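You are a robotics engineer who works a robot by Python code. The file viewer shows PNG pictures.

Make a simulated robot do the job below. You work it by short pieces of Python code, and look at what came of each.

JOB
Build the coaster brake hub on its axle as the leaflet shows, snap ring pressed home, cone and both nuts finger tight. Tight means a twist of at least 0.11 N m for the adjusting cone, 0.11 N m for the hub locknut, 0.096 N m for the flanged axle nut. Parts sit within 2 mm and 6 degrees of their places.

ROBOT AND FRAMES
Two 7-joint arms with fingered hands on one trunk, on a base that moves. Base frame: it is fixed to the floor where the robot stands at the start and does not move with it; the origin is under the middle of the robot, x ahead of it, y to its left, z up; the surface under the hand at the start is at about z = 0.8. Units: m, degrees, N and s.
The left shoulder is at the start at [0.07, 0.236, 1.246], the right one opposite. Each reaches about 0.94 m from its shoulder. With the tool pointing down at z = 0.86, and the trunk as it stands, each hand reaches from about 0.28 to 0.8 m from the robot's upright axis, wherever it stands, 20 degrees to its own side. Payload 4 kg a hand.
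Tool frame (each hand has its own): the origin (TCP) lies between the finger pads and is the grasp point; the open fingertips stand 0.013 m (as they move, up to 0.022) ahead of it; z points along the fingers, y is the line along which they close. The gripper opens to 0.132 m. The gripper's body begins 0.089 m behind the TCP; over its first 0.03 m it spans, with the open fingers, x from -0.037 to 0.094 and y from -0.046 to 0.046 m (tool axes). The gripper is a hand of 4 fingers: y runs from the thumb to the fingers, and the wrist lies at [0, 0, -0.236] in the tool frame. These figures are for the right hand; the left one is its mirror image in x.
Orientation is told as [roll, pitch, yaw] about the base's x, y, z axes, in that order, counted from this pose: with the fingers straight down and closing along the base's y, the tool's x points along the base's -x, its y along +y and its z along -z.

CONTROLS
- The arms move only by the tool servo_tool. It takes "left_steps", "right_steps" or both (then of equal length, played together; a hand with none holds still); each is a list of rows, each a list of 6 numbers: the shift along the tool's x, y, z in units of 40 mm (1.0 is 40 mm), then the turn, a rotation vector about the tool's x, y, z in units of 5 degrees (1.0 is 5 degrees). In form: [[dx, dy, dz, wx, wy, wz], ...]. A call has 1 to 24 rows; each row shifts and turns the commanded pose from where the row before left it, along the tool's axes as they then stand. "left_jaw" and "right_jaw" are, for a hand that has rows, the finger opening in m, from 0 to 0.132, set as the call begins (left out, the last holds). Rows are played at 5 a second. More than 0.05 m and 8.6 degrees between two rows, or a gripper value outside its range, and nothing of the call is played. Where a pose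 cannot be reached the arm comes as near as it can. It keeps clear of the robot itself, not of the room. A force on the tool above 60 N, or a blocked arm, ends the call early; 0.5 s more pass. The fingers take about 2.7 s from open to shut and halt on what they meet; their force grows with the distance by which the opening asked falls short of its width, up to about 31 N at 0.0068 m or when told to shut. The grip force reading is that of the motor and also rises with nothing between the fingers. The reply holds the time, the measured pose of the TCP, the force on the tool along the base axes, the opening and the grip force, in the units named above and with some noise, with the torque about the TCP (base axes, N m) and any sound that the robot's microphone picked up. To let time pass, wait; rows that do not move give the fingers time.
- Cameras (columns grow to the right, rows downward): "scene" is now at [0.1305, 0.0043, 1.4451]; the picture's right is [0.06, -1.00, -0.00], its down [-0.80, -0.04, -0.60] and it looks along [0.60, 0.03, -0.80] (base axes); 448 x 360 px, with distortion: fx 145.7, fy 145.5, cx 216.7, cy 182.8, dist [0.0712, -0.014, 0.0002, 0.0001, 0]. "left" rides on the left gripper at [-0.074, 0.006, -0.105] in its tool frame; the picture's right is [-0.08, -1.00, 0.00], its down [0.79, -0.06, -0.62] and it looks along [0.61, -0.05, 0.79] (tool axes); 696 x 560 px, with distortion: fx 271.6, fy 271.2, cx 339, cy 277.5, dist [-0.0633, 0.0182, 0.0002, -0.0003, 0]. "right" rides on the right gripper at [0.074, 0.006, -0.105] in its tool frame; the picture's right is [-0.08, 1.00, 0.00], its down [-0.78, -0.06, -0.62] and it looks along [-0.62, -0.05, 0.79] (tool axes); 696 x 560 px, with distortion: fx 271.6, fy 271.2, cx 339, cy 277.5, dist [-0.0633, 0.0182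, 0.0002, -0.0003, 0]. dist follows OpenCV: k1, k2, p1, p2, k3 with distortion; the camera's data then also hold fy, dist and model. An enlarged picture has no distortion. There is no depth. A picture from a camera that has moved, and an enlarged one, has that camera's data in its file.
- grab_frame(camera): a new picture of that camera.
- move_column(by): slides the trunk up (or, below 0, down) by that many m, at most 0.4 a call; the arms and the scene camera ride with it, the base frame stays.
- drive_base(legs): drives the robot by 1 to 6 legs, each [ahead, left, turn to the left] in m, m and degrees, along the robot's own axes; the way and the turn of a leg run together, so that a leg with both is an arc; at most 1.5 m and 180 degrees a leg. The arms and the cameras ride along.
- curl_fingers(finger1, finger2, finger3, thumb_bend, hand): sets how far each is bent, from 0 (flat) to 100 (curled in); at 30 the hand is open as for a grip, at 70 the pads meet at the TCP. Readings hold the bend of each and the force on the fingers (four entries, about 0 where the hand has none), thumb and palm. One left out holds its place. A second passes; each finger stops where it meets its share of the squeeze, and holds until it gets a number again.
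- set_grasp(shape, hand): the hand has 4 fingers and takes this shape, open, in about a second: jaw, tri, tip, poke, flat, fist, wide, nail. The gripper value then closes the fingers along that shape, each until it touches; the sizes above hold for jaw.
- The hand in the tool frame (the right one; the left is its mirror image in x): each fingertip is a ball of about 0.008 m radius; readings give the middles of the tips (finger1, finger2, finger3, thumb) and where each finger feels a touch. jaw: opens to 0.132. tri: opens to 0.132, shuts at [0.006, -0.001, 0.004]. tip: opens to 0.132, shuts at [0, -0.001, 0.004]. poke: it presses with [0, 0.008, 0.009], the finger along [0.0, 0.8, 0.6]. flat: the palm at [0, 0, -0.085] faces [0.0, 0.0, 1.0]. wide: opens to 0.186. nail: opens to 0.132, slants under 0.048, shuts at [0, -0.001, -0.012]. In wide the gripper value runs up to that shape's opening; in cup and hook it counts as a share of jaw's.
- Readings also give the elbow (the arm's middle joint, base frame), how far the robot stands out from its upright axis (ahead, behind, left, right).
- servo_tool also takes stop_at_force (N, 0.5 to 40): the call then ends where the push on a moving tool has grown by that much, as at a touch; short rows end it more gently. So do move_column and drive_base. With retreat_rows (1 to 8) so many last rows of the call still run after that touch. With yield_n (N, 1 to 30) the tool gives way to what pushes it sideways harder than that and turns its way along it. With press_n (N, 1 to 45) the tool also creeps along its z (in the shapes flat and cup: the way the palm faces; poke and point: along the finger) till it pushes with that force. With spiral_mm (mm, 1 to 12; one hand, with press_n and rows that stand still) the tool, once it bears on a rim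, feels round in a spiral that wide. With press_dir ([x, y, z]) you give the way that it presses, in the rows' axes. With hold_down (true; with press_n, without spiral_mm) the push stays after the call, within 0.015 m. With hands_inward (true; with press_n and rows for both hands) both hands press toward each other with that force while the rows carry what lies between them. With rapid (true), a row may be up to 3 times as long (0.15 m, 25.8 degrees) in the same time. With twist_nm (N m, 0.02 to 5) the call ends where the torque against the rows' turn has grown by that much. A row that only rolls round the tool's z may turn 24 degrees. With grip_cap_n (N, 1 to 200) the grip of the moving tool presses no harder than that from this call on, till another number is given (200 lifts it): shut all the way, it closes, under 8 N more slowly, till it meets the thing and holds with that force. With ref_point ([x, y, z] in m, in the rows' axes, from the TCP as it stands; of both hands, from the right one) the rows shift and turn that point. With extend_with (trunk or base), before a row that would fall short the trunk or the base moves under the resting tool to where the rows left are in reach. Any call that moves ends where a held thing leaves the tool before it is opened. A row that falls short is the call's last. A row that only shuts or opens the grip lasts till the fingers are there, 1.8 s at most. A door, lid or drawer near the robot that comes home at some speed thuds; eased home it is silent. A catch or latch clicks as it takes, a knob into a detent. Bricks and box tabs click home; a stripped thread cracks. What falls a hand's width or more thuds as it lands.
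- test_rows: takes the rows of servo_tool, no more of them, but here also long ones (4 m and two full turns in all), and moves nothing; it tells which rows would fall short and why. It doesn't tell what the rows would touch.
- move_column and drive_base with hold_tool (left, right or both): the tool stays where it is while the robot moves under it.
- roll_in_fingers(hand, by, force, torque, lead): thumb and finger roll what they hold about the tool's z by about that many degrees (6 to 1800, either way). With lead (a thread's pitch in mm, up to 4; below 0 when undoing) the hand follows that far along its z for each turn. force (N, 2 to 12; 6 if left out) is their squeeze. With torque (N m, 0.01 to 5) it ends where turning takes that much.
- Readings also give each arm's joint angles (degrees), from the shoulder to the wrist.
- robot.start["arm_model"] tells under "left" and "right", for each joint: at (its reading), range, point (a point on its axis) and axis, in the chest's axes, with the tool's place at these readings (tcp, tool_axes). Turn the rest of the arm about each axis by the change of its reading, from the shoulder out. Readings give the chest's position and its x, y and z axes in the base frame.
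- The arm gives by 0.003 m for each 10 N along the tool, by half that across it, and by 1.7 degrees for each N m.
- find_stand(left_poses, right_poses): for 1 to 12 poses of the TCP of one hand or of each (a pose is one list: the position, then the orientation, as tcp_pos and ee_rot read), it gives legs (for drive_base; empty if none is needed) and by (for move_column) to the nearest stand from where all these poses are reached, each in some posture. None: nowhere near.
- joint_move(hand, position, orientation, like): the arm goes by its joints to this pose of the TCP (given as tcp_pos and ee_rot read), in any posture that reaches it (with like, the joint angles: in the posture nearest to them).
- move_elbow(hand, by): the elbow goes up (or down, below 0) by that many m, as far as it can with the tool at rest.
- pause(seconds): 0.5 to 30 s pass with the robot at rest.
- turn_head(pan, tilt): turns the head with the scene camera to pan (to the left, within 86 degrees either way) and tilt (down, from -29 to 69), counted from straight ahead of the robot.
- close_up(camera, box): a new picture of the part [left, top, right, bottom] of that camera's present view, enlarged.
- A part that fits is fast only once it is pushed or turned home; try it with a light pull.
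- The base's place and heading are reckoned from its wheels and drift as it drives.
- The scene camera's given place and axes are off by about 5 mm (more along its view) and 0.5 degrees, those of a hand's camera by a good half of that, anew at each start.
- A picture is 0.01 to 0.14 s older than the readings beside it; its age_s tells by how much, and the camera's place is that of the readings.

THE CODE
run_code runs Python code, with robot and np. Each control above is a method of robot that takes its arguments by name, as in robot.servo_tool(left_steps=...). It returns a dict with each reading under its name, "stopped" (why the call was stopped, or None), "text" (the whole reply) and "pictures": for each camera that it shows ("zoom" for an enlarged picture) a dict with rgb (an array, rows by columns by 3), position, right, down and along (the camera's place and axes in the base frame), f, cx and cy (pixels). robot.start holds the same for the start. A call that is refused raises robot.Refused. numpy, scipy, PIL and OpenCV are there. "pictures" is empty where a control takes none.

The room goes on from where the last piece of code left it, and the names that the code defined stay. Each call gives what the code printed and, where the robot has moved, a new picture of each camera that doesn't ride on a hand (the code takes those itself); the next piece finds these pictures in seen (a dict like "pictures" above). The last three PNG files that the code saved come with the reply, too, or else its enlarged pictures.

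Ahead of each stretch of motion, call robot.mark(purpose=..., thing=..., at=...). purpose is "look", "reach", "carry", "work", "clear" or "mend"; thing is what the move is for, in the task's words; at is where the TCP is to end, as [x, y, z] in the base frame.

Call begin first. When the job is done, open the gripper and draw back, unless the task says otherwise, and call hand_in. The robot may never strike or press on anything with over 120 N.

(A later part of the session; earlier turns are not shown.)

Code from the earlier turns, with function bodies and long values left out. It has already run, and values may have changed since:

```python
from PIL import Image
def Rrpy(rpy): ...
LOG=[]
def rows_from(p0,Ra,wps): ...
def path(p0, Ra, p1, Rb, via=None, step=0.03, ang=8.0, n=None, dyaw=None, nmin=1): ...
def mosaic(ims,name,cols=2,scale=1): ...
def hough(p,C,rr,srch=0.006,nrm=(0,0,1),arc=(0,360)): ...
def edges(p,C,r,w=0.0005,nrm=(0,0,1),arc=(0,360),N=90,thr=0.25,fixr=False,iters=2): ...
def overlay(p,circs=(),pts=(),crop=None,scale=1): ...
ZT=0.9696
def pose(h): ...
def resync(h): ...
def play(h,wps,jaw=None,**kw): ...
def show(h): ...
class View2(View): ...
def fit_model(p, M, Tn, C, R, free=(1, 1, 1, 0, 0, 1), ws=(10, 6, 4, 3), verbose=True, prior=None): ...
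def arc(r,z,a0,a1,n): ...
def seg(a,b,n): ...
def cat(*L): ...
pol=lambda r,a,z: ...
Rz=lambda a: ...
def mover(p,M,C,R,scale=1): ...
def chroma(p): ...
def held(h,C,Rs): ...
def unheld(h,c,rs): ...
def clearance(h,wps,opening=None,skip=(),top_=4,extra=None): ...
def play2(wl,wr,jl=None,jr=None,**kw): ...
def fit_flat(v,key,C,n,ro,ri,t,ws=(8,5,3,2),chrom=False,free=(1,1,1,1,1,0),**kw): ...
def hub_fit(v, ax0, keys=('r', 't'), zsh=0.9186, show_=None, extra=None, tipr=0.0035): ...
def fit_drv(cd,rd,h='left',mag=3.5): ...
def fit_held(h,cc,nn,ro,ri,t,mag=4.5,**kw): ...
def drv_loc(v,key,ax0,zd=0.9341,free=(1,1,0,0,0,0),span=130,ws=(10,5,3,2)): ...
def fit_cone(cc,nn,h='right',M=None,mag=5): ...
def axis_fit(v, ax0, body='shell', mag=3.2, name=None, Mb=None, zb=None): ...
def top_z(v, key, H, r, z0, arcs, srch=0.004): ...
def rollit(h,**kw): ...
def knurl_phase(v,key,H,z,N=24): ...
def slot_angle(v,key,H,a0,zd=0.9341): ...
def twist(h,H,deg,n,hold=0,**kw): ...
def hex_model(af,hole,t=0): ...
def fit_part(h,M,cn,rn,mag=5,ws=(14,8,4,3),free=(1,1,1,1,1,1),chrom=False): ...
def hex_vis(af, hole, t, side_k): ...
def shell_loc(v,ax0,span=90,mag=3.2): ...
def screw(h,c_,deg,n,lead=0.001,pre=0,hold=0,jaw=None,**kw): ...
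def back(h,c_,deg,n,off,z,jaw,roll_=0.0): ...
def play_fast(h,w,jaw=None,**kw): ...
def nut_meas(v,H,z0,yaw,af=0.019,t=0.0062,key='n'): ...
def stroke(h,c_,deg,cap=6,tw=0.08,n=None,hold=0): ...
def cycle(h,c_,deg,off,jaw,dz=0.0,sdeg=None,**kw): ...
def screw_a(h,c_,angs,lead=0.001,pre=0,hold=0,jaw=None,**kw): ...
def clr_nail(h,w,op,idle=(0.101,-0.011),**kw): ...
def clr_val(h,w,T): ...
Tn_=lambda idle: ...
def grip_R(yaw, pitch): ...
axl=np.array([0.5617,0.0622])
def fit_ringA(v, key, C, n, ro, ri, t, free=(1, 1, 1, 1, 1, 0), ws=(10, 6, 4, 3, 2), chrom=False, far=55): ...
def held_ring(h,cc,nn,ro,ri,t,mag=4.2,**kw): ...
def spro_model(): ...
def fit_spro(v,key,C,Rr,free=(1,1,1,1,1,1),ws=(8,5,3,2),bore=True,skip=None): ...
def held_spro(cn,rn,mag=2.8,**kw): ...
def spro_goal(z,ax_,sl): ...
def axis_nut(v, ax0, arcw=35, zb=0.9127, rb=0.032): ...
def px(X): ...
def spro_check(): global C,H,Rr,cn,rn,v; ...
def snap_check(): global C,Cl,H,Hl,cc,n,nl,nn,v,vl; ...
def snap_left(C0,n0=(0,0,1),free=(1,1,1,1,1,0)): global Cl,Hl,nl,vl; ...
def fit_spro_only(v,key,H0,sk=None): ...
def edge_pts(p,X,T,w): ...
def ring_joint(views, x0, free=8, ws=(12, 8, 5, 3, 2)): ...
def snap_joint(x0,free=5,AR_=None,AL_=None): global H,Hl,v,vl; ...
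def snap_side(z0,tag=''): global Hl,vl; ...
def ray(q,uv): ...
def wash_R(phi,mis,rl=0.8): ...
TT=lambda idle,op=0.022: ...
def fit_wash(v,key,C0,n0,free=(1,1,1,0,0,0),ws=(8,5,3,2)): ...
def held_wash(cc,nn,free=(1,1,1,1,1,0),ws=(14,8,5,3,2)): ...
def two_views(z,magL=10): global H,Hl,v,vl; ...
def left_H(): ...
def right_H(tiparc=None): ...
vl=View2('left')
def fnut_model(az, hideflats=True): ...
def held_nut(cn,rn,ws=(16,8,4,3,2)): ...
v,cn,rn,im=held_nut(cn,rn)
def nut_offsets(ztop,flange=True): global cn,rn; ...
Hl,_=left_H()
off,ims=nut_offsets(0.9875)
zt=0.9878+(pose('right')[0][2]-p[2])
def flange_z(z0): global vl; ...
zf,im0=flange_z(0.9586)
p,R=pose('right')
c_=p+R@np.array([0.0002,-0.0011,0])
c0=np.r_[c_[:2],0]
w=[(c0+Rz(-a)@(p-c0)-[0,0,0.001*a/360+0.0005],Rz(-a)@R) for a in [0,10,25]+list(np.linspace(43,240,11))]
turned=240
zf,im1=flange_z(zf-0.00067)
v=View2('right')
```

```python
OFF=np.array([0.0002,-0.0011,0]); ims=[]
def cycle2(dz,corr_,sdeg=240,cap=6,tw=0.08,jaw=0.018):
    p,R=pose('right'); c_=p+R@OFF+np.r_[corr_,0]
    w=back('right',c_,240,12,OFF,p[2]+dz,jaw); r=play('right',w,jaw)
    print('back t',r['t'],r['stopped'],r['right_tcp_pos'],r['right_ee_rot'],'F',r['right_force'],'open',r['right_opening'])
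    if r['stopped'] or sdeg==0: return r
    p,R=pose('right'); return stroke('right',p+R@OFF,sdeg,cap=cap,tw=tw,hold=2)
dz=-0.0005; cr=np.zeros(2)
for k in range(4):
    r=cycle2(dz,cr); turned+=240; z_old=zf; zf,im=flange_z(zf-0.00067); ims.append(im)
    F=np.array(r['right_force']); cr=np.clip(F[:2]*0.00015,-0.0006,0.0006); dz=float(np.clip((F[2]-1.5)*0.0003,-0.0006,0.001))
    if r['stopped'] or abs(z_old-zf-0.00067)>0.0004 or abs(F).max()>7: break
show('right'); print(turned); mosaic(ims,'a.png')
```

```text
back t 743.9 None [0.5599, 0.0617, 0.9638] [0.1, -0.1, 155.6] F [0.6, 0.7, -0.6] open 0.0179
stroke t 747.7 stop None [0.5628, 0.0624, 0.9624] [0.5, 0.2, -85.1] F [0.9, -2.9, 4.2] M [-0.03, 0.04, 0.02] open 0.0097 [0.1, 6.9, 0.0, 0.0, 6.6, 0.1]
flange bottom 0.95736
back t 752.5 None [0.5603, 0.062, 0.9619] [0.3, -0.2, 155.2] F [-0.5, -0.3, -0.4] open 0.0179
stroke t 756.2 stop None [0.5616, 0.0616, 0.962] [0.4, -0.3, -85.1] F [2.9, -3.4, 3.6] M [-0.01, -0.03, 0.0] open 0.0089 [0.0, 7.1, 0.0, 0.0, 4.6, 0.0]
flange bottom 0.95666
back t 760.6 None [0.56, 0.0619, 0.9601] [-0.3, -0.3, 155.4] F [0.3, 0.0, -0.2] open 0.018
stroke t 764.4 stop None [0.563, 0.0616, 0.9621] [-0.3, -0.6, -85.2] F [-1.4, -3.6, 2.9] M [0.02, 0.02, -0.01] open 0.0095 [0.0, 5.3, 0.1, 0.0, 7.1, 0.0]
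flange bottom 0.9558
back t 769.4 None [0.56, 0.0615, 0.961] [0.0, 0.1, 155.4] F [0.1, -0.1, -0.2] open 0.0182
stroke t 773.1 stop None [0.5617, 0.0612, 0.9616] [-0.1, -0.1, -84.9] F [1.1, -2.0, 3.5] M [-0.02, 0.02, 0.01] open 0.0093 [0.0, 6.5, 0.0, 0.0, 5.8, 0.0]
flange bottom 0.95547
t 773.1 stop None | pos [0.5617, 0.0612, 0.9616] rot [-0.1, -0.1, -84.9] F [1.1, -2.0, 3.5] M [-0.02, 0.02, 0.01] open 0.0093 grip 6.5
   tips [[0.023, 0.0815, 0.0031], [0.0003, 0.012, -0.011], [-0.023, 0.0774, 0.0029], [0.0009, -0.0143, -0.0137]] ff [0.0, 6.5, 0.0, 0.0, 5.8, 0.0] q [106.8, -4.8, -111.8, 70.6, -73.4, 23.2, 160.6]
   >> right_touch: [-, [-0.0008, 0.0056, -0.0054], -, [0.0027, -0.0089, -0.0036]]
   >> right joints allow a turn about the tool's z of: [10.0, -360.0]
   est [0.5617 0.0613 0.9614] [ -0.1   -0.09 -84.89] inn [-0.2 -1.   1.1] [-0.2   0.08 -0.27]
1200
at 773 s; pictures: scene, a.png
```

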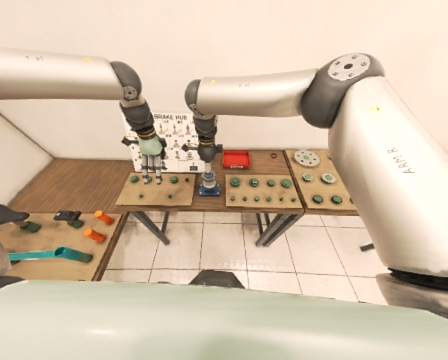

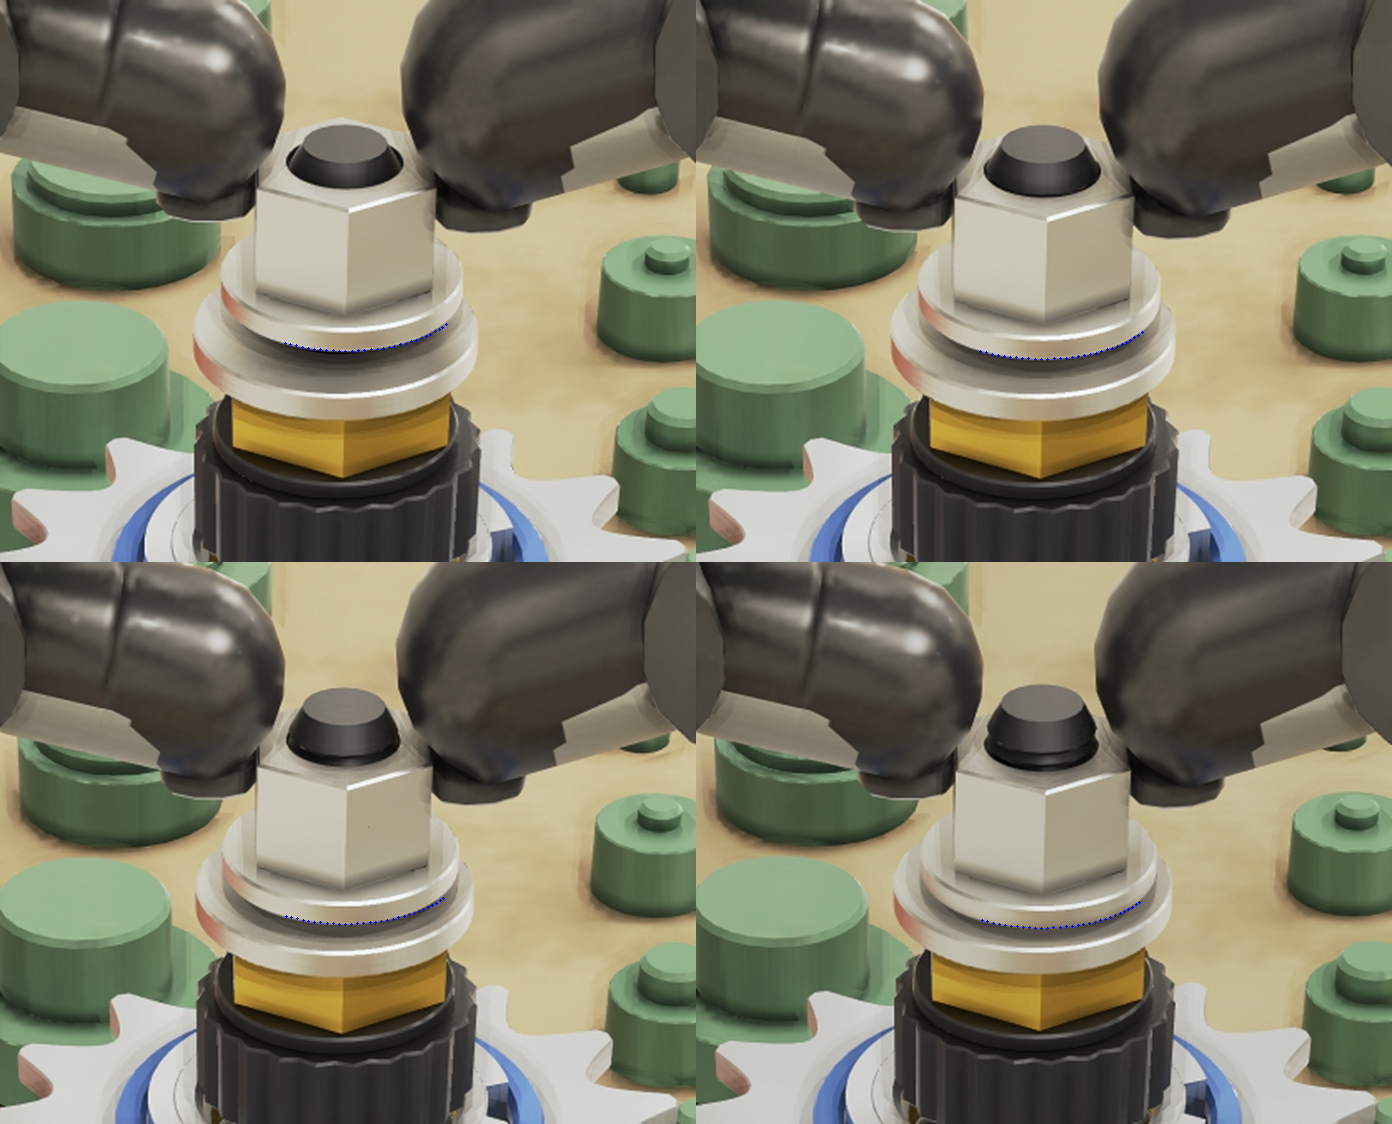

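```python
def gap_check():
    global vl
    vl=View2('left'); vl.at('h',np.r_[axl,0.958],12); ql=vl.c('h')
    Cl,_=fit_model(ql,*cat(arc(0.0105,0,65,125,30)),Hl+[0,0,zf],np.eye(3),free=(0,0,1,0,0,0),ws=(8,4,3,2),verbose=False)
    Cw,_=fit_model(ql,*cat(arc(0.01247,0,30,150,40)),Hl+[0,0,0.9522],np.eye(3),free=(1,0,1,0,0,0),ws=(8,4,3,2),verbose=False)
    print('flange bottom - washer top (mm)',round((Cl[2]-Cw[2]-0.002)*1000,2),'washer x',round((Cw[0]-Hl[0])*1000,2)); return vl.z['h']['rgb'][::-1,::-1]
gap_check()
p,R=pose('right'); c_=p+R@OFF+np.array([0.0001,-0.0003,0])
w=back('right',c_,300,15,OFF,p[2]+0.0006,0.018); clr_nail('right',w,0.018,skip=('axle','hubwash','hubnut','hubcone'))
rt=robot.test_rows(right_steps=rows_from(p,R,w)); print(rt['text'][:80])
if 'every row is in reach' in rt['text']:
    r=play('right',w+[w[-1]],0.018); show('right')
    v=View2('right'); v.at('r',np.r_[axl,0.965],7); q=v.c('r'); zt=zf+0.0105
    Ct,_=hough(q,np.r_[axl,ZT],(0.0034,0.0036),srch=0.003); et=edges(q,Ct,0.0035,w=0.0003); p,R=pose('right'); print('tip in tool',R.T@(et['C']-p)*1000)
    mosaic([overlay(q,[(et['C'],0.0035)]),gap_check()],'a.png')
```

```text
flange bottom - washer top (mm) 1.09 washer x 0.58
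clear: [('hubdrv', np.float64(28.6), 0, 'ftip'), ('hubsnap', np.float64(30.4), 0, 'ftip'), ('hubspro', np.float64(34.4), 0, 'ftip'), ('hubsp', np.float64(37.4), 0, 'ftip')]
every row is in reach
right fingertips at the last pose, as now bent (base frame
t 778.6 stop None | pos [0.5612, 0.0611, 0.962] rot [-0.4, 0.3, -144.7] F [0.2, -0.5, 0.3] M [0.01, 0.03, 0.02] open 0.0184 grip 0.0
   tips [[0.0229, 0.0956, -0.0053], [-0.0005, 0.0168, -0.0116], [-0.0232, 0.1028, -0.0132], [0.0, -0.0192, -0.0122]] ff [0.0, 0.0, 0.1, 0.0, 0.0, 0.0] q [117.0, -8.3, -128.1, 77.0, -53.3, 34.8, -127.4]
   >> right joints allow a turn about the tool's z of: [310.0, -60.0]
   est [0.5612 0.061  0.962 ] [  -0.39    0.29 -144.71] inn [ 0.  1. -0.] [ 0.5  -0.01  0.19]
tip in tool [-1.7527 -1.1003 -7.2222]
flange bottom - washer top (mm) 1.1 washer x 0.45
at 779 s; pictures: scene, a.png
```

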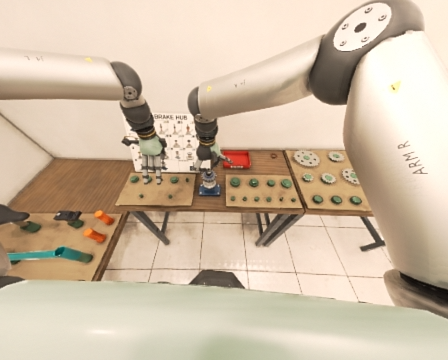

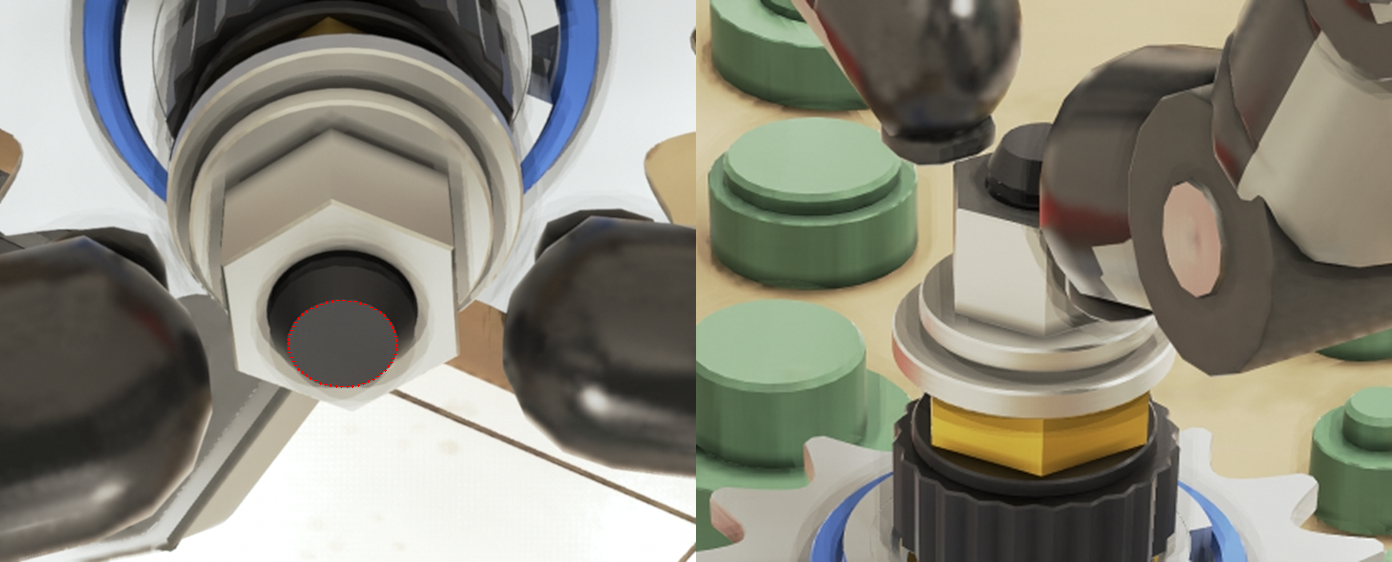

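```python
p,R=pose('right'); p1=p+R@np.array([-0.0008,0,0.0009]); c_=p1+R@OFF; c0=np.r_[c_[:2],0]
angs=np.cumsum([12]+[20]*8+[15,12]+[8]*11)
w=[(p1,R),(p1,R)]+[(c0+Rz(-a)@(p1-c0)-[0,0,0.001*a/360],Rz(-a)@R) for a in angs]; print(angs[-1],len(w))
r=play('right',w,0.0,grip_cap_n=13,twist_nm=0.12); show('right')
v=View2('right'); v.at('r',np.r_[axl,0.965],7); zf=0.9548; mosaic([v.z['r'],gap_check()],'a.png')
```

```text
287 24
t 782.9 stop stopped in row 19 (right hand): the torque grew by the amount asked; the commanded pose is now the measured one | pos [0.562, 0.0629, 0.9614] rot [-0.6, 0.2, -22.3] F [-0.4, 0.7, 1.3] M [0.04, -0.05, 0.02] open 0.0073 grip 12.8
   tips [[0.0228, 0.078, 0.0036], [0.0002, 0.0125, -0.0093], [-0.0233, 0.077, 0.0034], [0.0, -0.0156, -0.0123]] ff [0.0, 11.3, 0.0, 0.0, 10.6, 0.1] q [107.5, -5.6, -113.1, 70.3, -72.7, 24.7, 98.4]
   >> right_touch: [-, [-0.0031, 0.0066, -0.0038], -, [0.0031, -0.0091, -0.003]]
   >> right joints allow a turn about the tool's z of: [80.0, -300.0]
   >> stopped in row 19 (right hand): the torque grew by the amount asked; the commanded pose is now the measured one
   est [0.562  0.0628 0.9614] [ -0.6    0.2  -22.72] inn [0.3 0.8 0.7] [-0.22  0.21 49.45]
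flange bottom - washer top (mm) -0.59 washer x 0.66
at 783 s; pictures: scene, a.png
```

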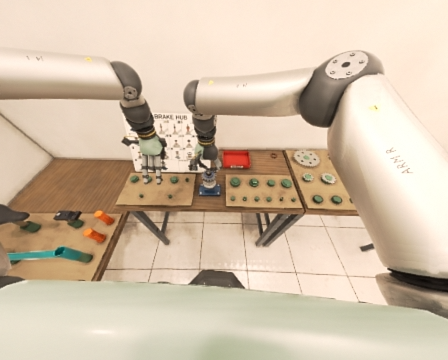

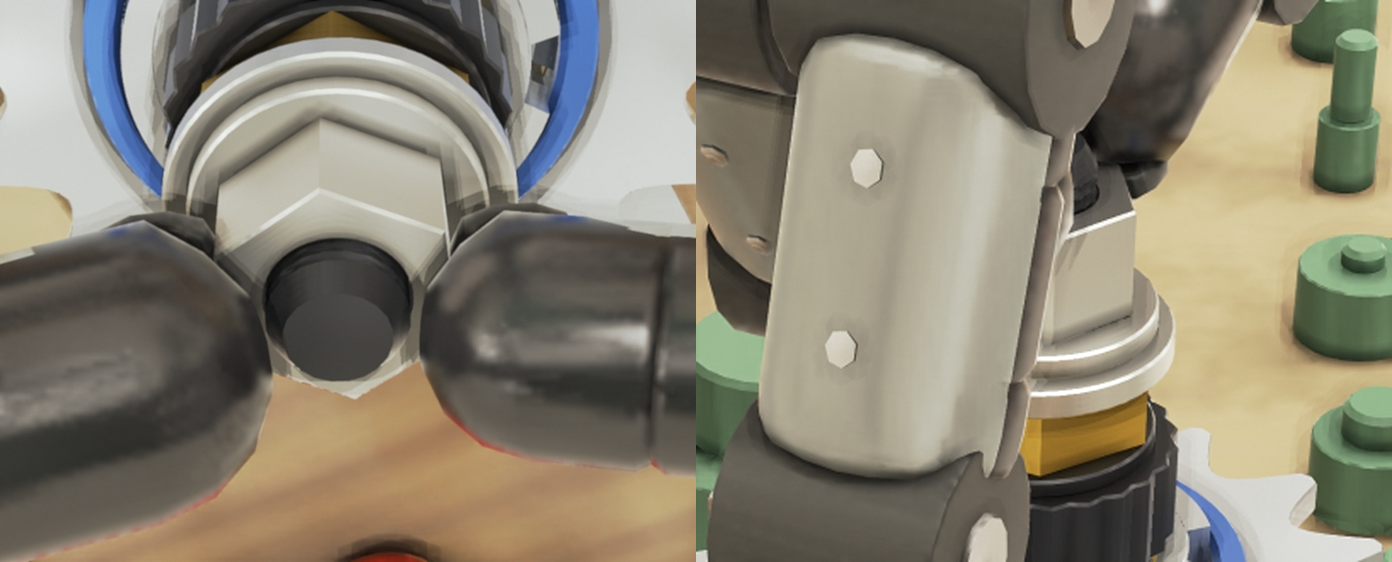

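```python
resync('right'); p,R=pose('right'); c_=p+R@OFF; c0=np.r_[c_[:2],0]
w=[(p-[0,0,0.0004],R)]+[(c0+Rz(-a)@(p-c0)-[0,0,0.0005],Rz(-a)@R) for a in np.arange(1,8.1,1.0)]
r=play('right',w+[w[-1]]*4,0.0,grip_cap_n=22,twist_nm=0.24); show('right')
v=View2('right'); v.at('r',np.r_[axl,0.965],7); mosaic([v.z['r']],'a.png',cols=1)
```

```text
t 786.4 stop None | pos [0.5621, 0.0626, 0.9616] rot [-0.7, 0.2, -30.1] F [-1.2, -0.3, 2.6] M [-0.03, 0.04, 0.16] open 0.0065 grip 22.5
   tips [[0.0228, 0.078, 0.0036], [0.0002, 0.0125, -0.0093], [-0.0239, 0.0775, 0.003], [0.0, -0.0156, -0.0123]] ff [0.0, 19.5, 0.0, 0.1, 20.9, 0.0] q [108.4, -6.0, -114.6, 70.5, -71.3, 26.2, 106.9]
   >> right_touch: [-, [-0.0032, 0.0071, -0.0037], -, [0.0031, -0.0091, -0.0031]]
   >> right joints allow a turn about the tool's z of: [70.0, -300.0]
   est [0.5621 0.0627 0.9613] [ -0.65   0.2  -30.19] inn [-0.  -0.2  0.7] [-0.09  0.05  0.2 ]
at 786 s; pictures: scene, a.png
```

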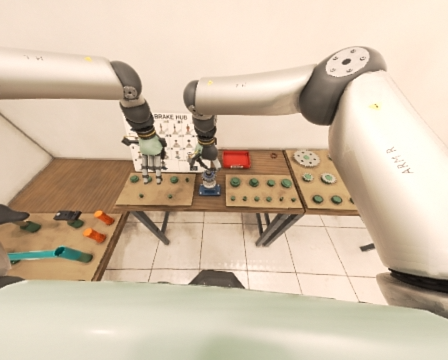

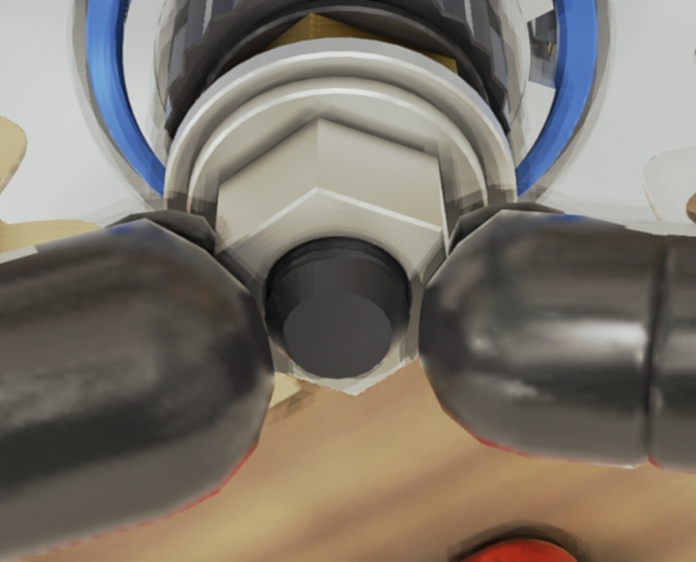

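```python
p,R=pose('right'); c_=p+R@OFF; c0=np.r_[c_[:2],0]
w=[(c0+Rz(-a)@(p-c0),Rz(-a)@R) for a in (1,2,3)]
r=play('right',w+[w[-1]]*4,twist_nm=0.12); show('right')
v=View2('right'); v.at('r',np.r_[axl,0.965],7); mosaic([v.z['r']],'a.png',cols=1)
```

```text
t 788.3 stop None | pos [0.5624, 0.0625, 0.9618] rot [-0.5, 0.3, -33.0] F [-1.6, -0.2, 3.4] M [-0.03, 0.01, 0.22] open 0.0064 grip 22.1
   tips [[0.0228, 0.078, 0.0036], [0.0002, 0.0125, -0.0093], [-0.0239, 0.0775, 0.003], [0.0, -0.0156, -0.0123]] ff [0.1, 20.1, 0.1, 0.0, 21.3, 0.1] q [108.0, -5.7, -113.9, 70.5, -71.8, 25.6, 109.5]
   >> right_touch: [-, [-0.0028, 0.0078, -0.0032], -, [0.0027, -0.0087, -0.0033]]
   >> right joints allow a turn about the tool's z of: [70.0, -310.0]
   est [0.5621 0.0626 0.9615] [ -0.59   0.23 -33.1 ] inn [ 0.5 -0.2  0.4] [0.17 0.01 0.15]
at 788 s; pictures: scene, a.png
```

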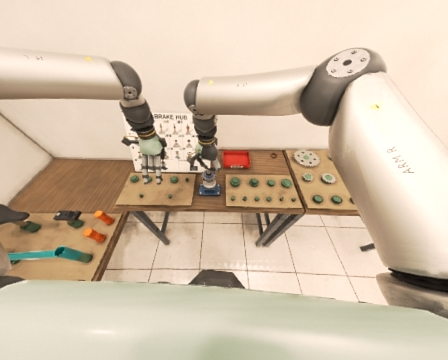

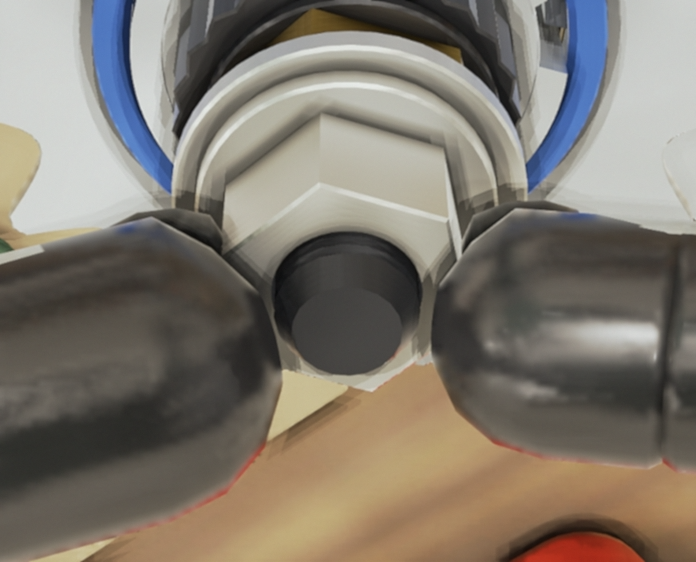

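```python
p,R=pose('right'); goal=np.array([0.50,-0.17,1.04]); Rq=Rrpy([0,0,0])
robot.mark(purpose='clear',thing='coaster brake hub',at=list(goal))
wr=[(p+[0,0,0.0002],R),(p+[0,0,0.0005],R),(p+[0,0,0.001],R),(p+[0,0,0.004],R),(p+[0,0,0.014],R),(p+[0,0,0.032],R)]
wr+=path(wr[-1][0],R,goal,Rq,via=[p+[-0.003,-0.01,0.07]],n=12)
clearance('right',wr[5:],0.07)
pl,Rl=pose('left'); wl=[(pl,Rl)]
r=play2(wl,wr,0.11,0.11); show('right'); show('left')
vl=View2('left'); vl.at('h',np.r_[axl,0.925],4.2); vl.at('h2',np.r_[axl,0.947],9)
v=View2('right'); v.at('h',np.r_[axl,0.92],4); sv=View2('scene'); sv.at('a',[0.58,0.06,0.85],2.2)
mosaic([vl.z['h']['rgb'][::-1,::-1],vl.z['h2']['rgb'][::-1,::-1],v.z['h'],sv.z['a']],'a.png')
```

```text
clear: [('axle', np.float64(43.0), 0, 'ttip'), ('hubwash', np.float64(50.1), 0, 'ftip'), ('hubnut', np.float64(52.7), 0, 'ftip'), ('hubcone', np.float64(57.1), 0, 'ftip')]
t 795.0 stop None | pos [0.4984, -0.1705, 1.0363] rot [0.5, -0.3, -0.3] F [0.1, 0.0, -0.1] M [0.02, -0.02, 0.0] open 0.1092 grip 0.1
   tips [[0.0228, 0.1017, -0.0119], [-0.0004, 0.063, 0.0053], [-0.0228, 0.1009, -0.0112], [-0.0001, -0.0647, 0.0041]] ff [0.0, 0.1, 0.1, 0.0, 0.0, 0.0] q [128.3, 32.4, -121.9, 111.6, -68.8, 25.7, 75.5]
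   >> left joints allow a turn about the tool's z of: [140.0, -210.0]
   >> right joints allow a turn about the tool's z of: [100.0, -250.0]
   est [ 0.4987 -0.1704  1.0364] [ 0.38 -0.23 -0.23] inn [-1.6 -0.5 -3.7] [ 0.5 -0.3 -0.3]
t 795.0 stop None | pos [0.5553, 0.2627, 0.9855] rot [-0.1, -0.4, 90.2] F [-0.3, -0.2, -0.2] M [0.02, -0.03, 0.0] open 0.1083 grip 0.0
   tips [[-0.0232, 0.1027, -0.0119], [0.0009, 0.0634, 0.0052], [0.0227, 0.0997, -0.0102], [-0.0003, -0.0636, 0.0037]] ff [0.0, 0.1, 0.0, 0.0, 0.1, 0.0] q [119.8, 38.5, -125.3, 98.2, -71.3, 20.1, -33.9]
   >> left joints allow a turn about the tool's z of: [140.0, -210.0]
   >> right joints allow a turn about the tool's z of: [100.0, -250.0]
   est [0.5556 0.2627 0.9855] [-0.07 -0.33 90.17] inn [-0.3 -0.  -0. ] [ 0.09 -0.04  0.04]
at 795 s; pictures: scene, a.png
```

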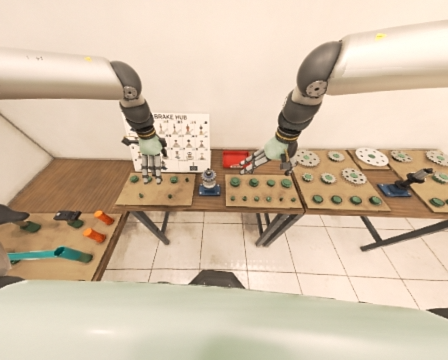

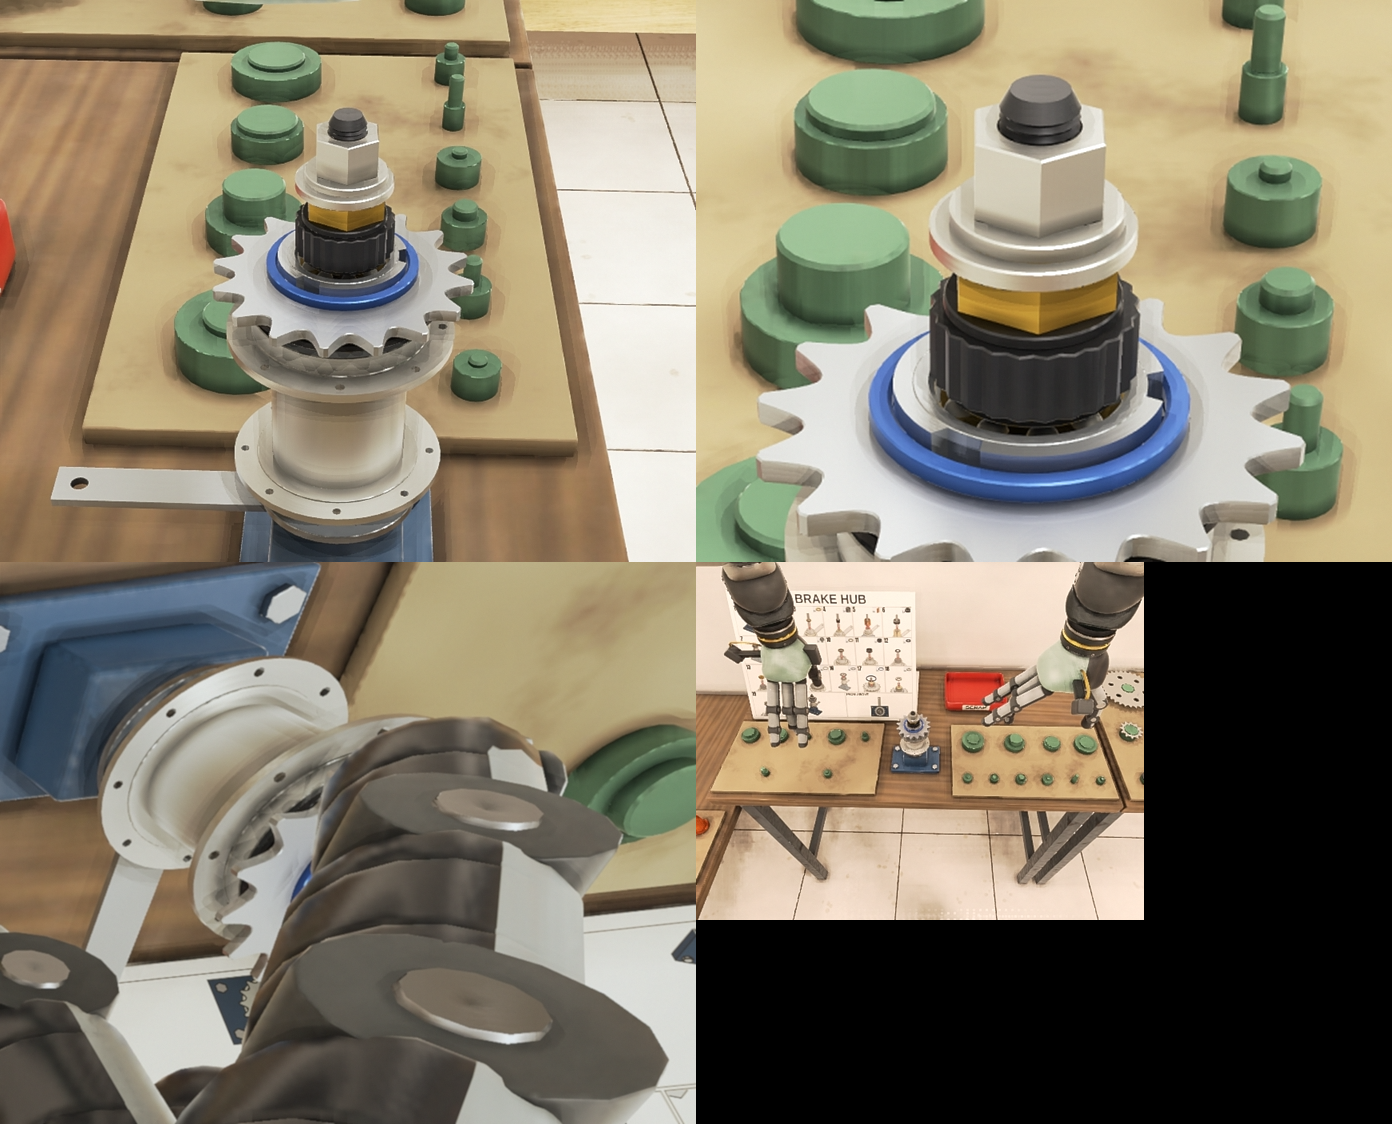

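```python
zf=0.9546; a=gap_check(); b=snap_side(0.9325)
sv=View2('scene'); sv.at('l',[0.745,0.26,0.915],4.2); v=View2('right'); v.at('t',[0.74,-0.19,0.80],2.5)
im=Image.fromarray(sv.z['l']['rgb']).resize((696,560),Image.LANCZOS)
mosaic([a,b,np.array(im),v.z['t']['rgb'][::-1,::-1]],'a.png')
print([(L['t'],l) for L in LOG for l in L.get('text','').split('\n') if l.startswith('heard')])
print('max force',max(np.linalg.norm(L[h+'_force']) for L in LOG for h in ('left','right') if h+'_force' in L))
```

```text
flange bottom - washer top (mm) -0.59 washer x 0.4
 near side: top 0.93225 x 0.85 tilt about y -1.1
[(594.4, 'heard: thud'), (691.8, 'heard: snap')]
max force 7.83709129715866
at 795 s; pictures: a.png
```

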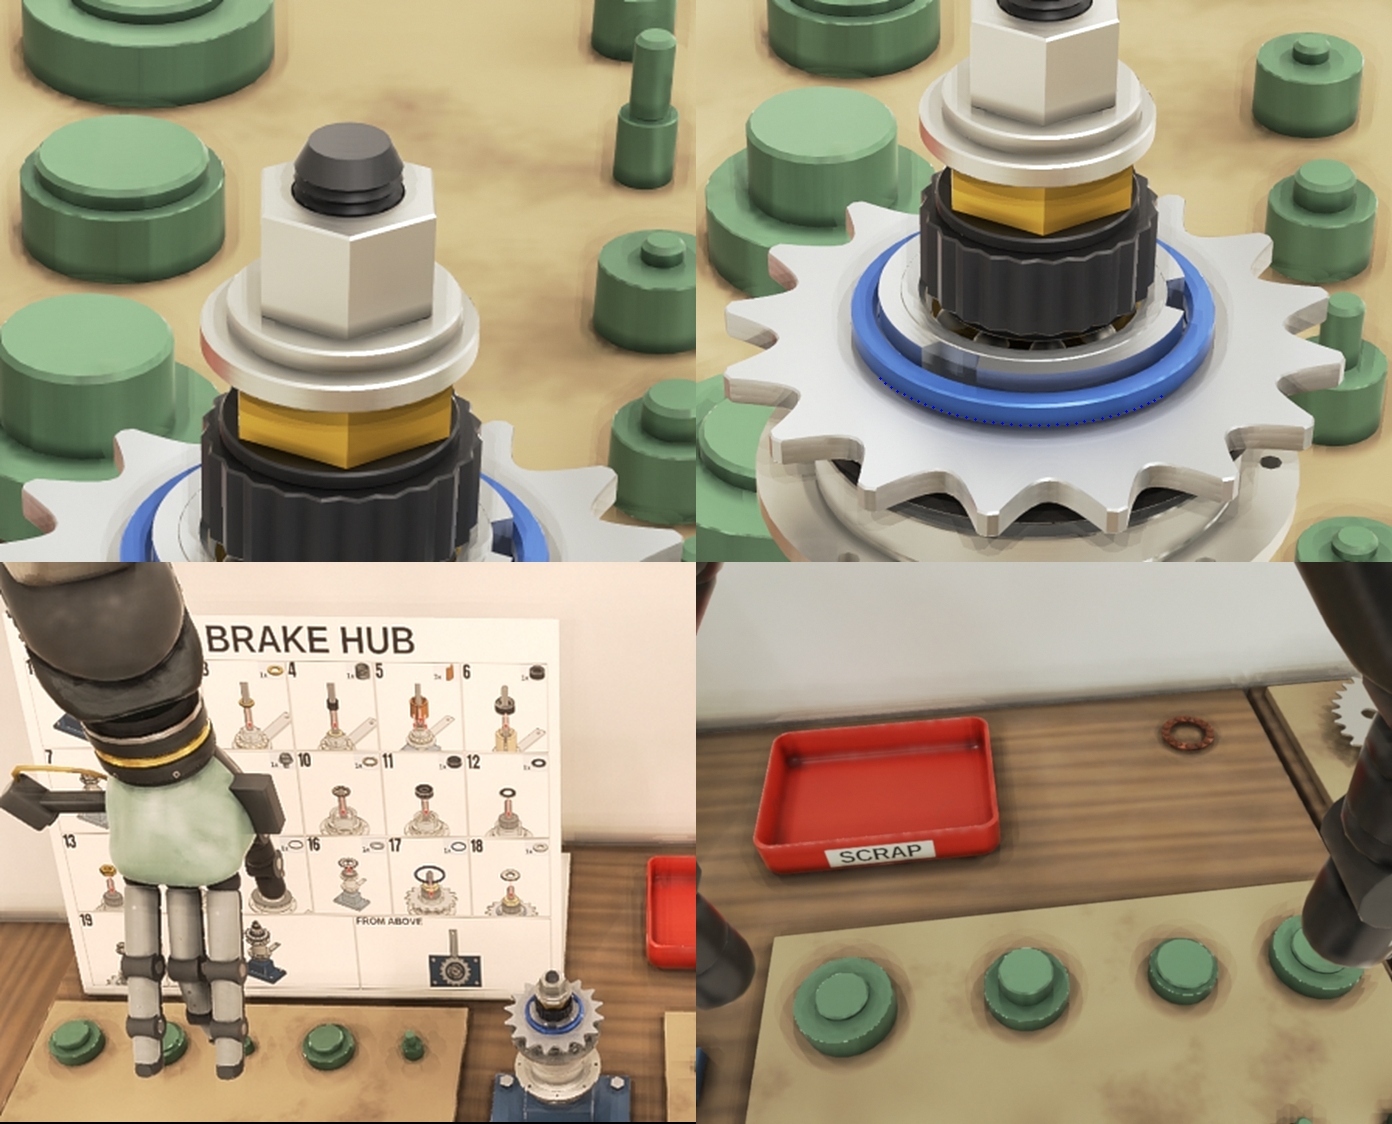

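Request:
hand_in()

```text
Handed in.
```

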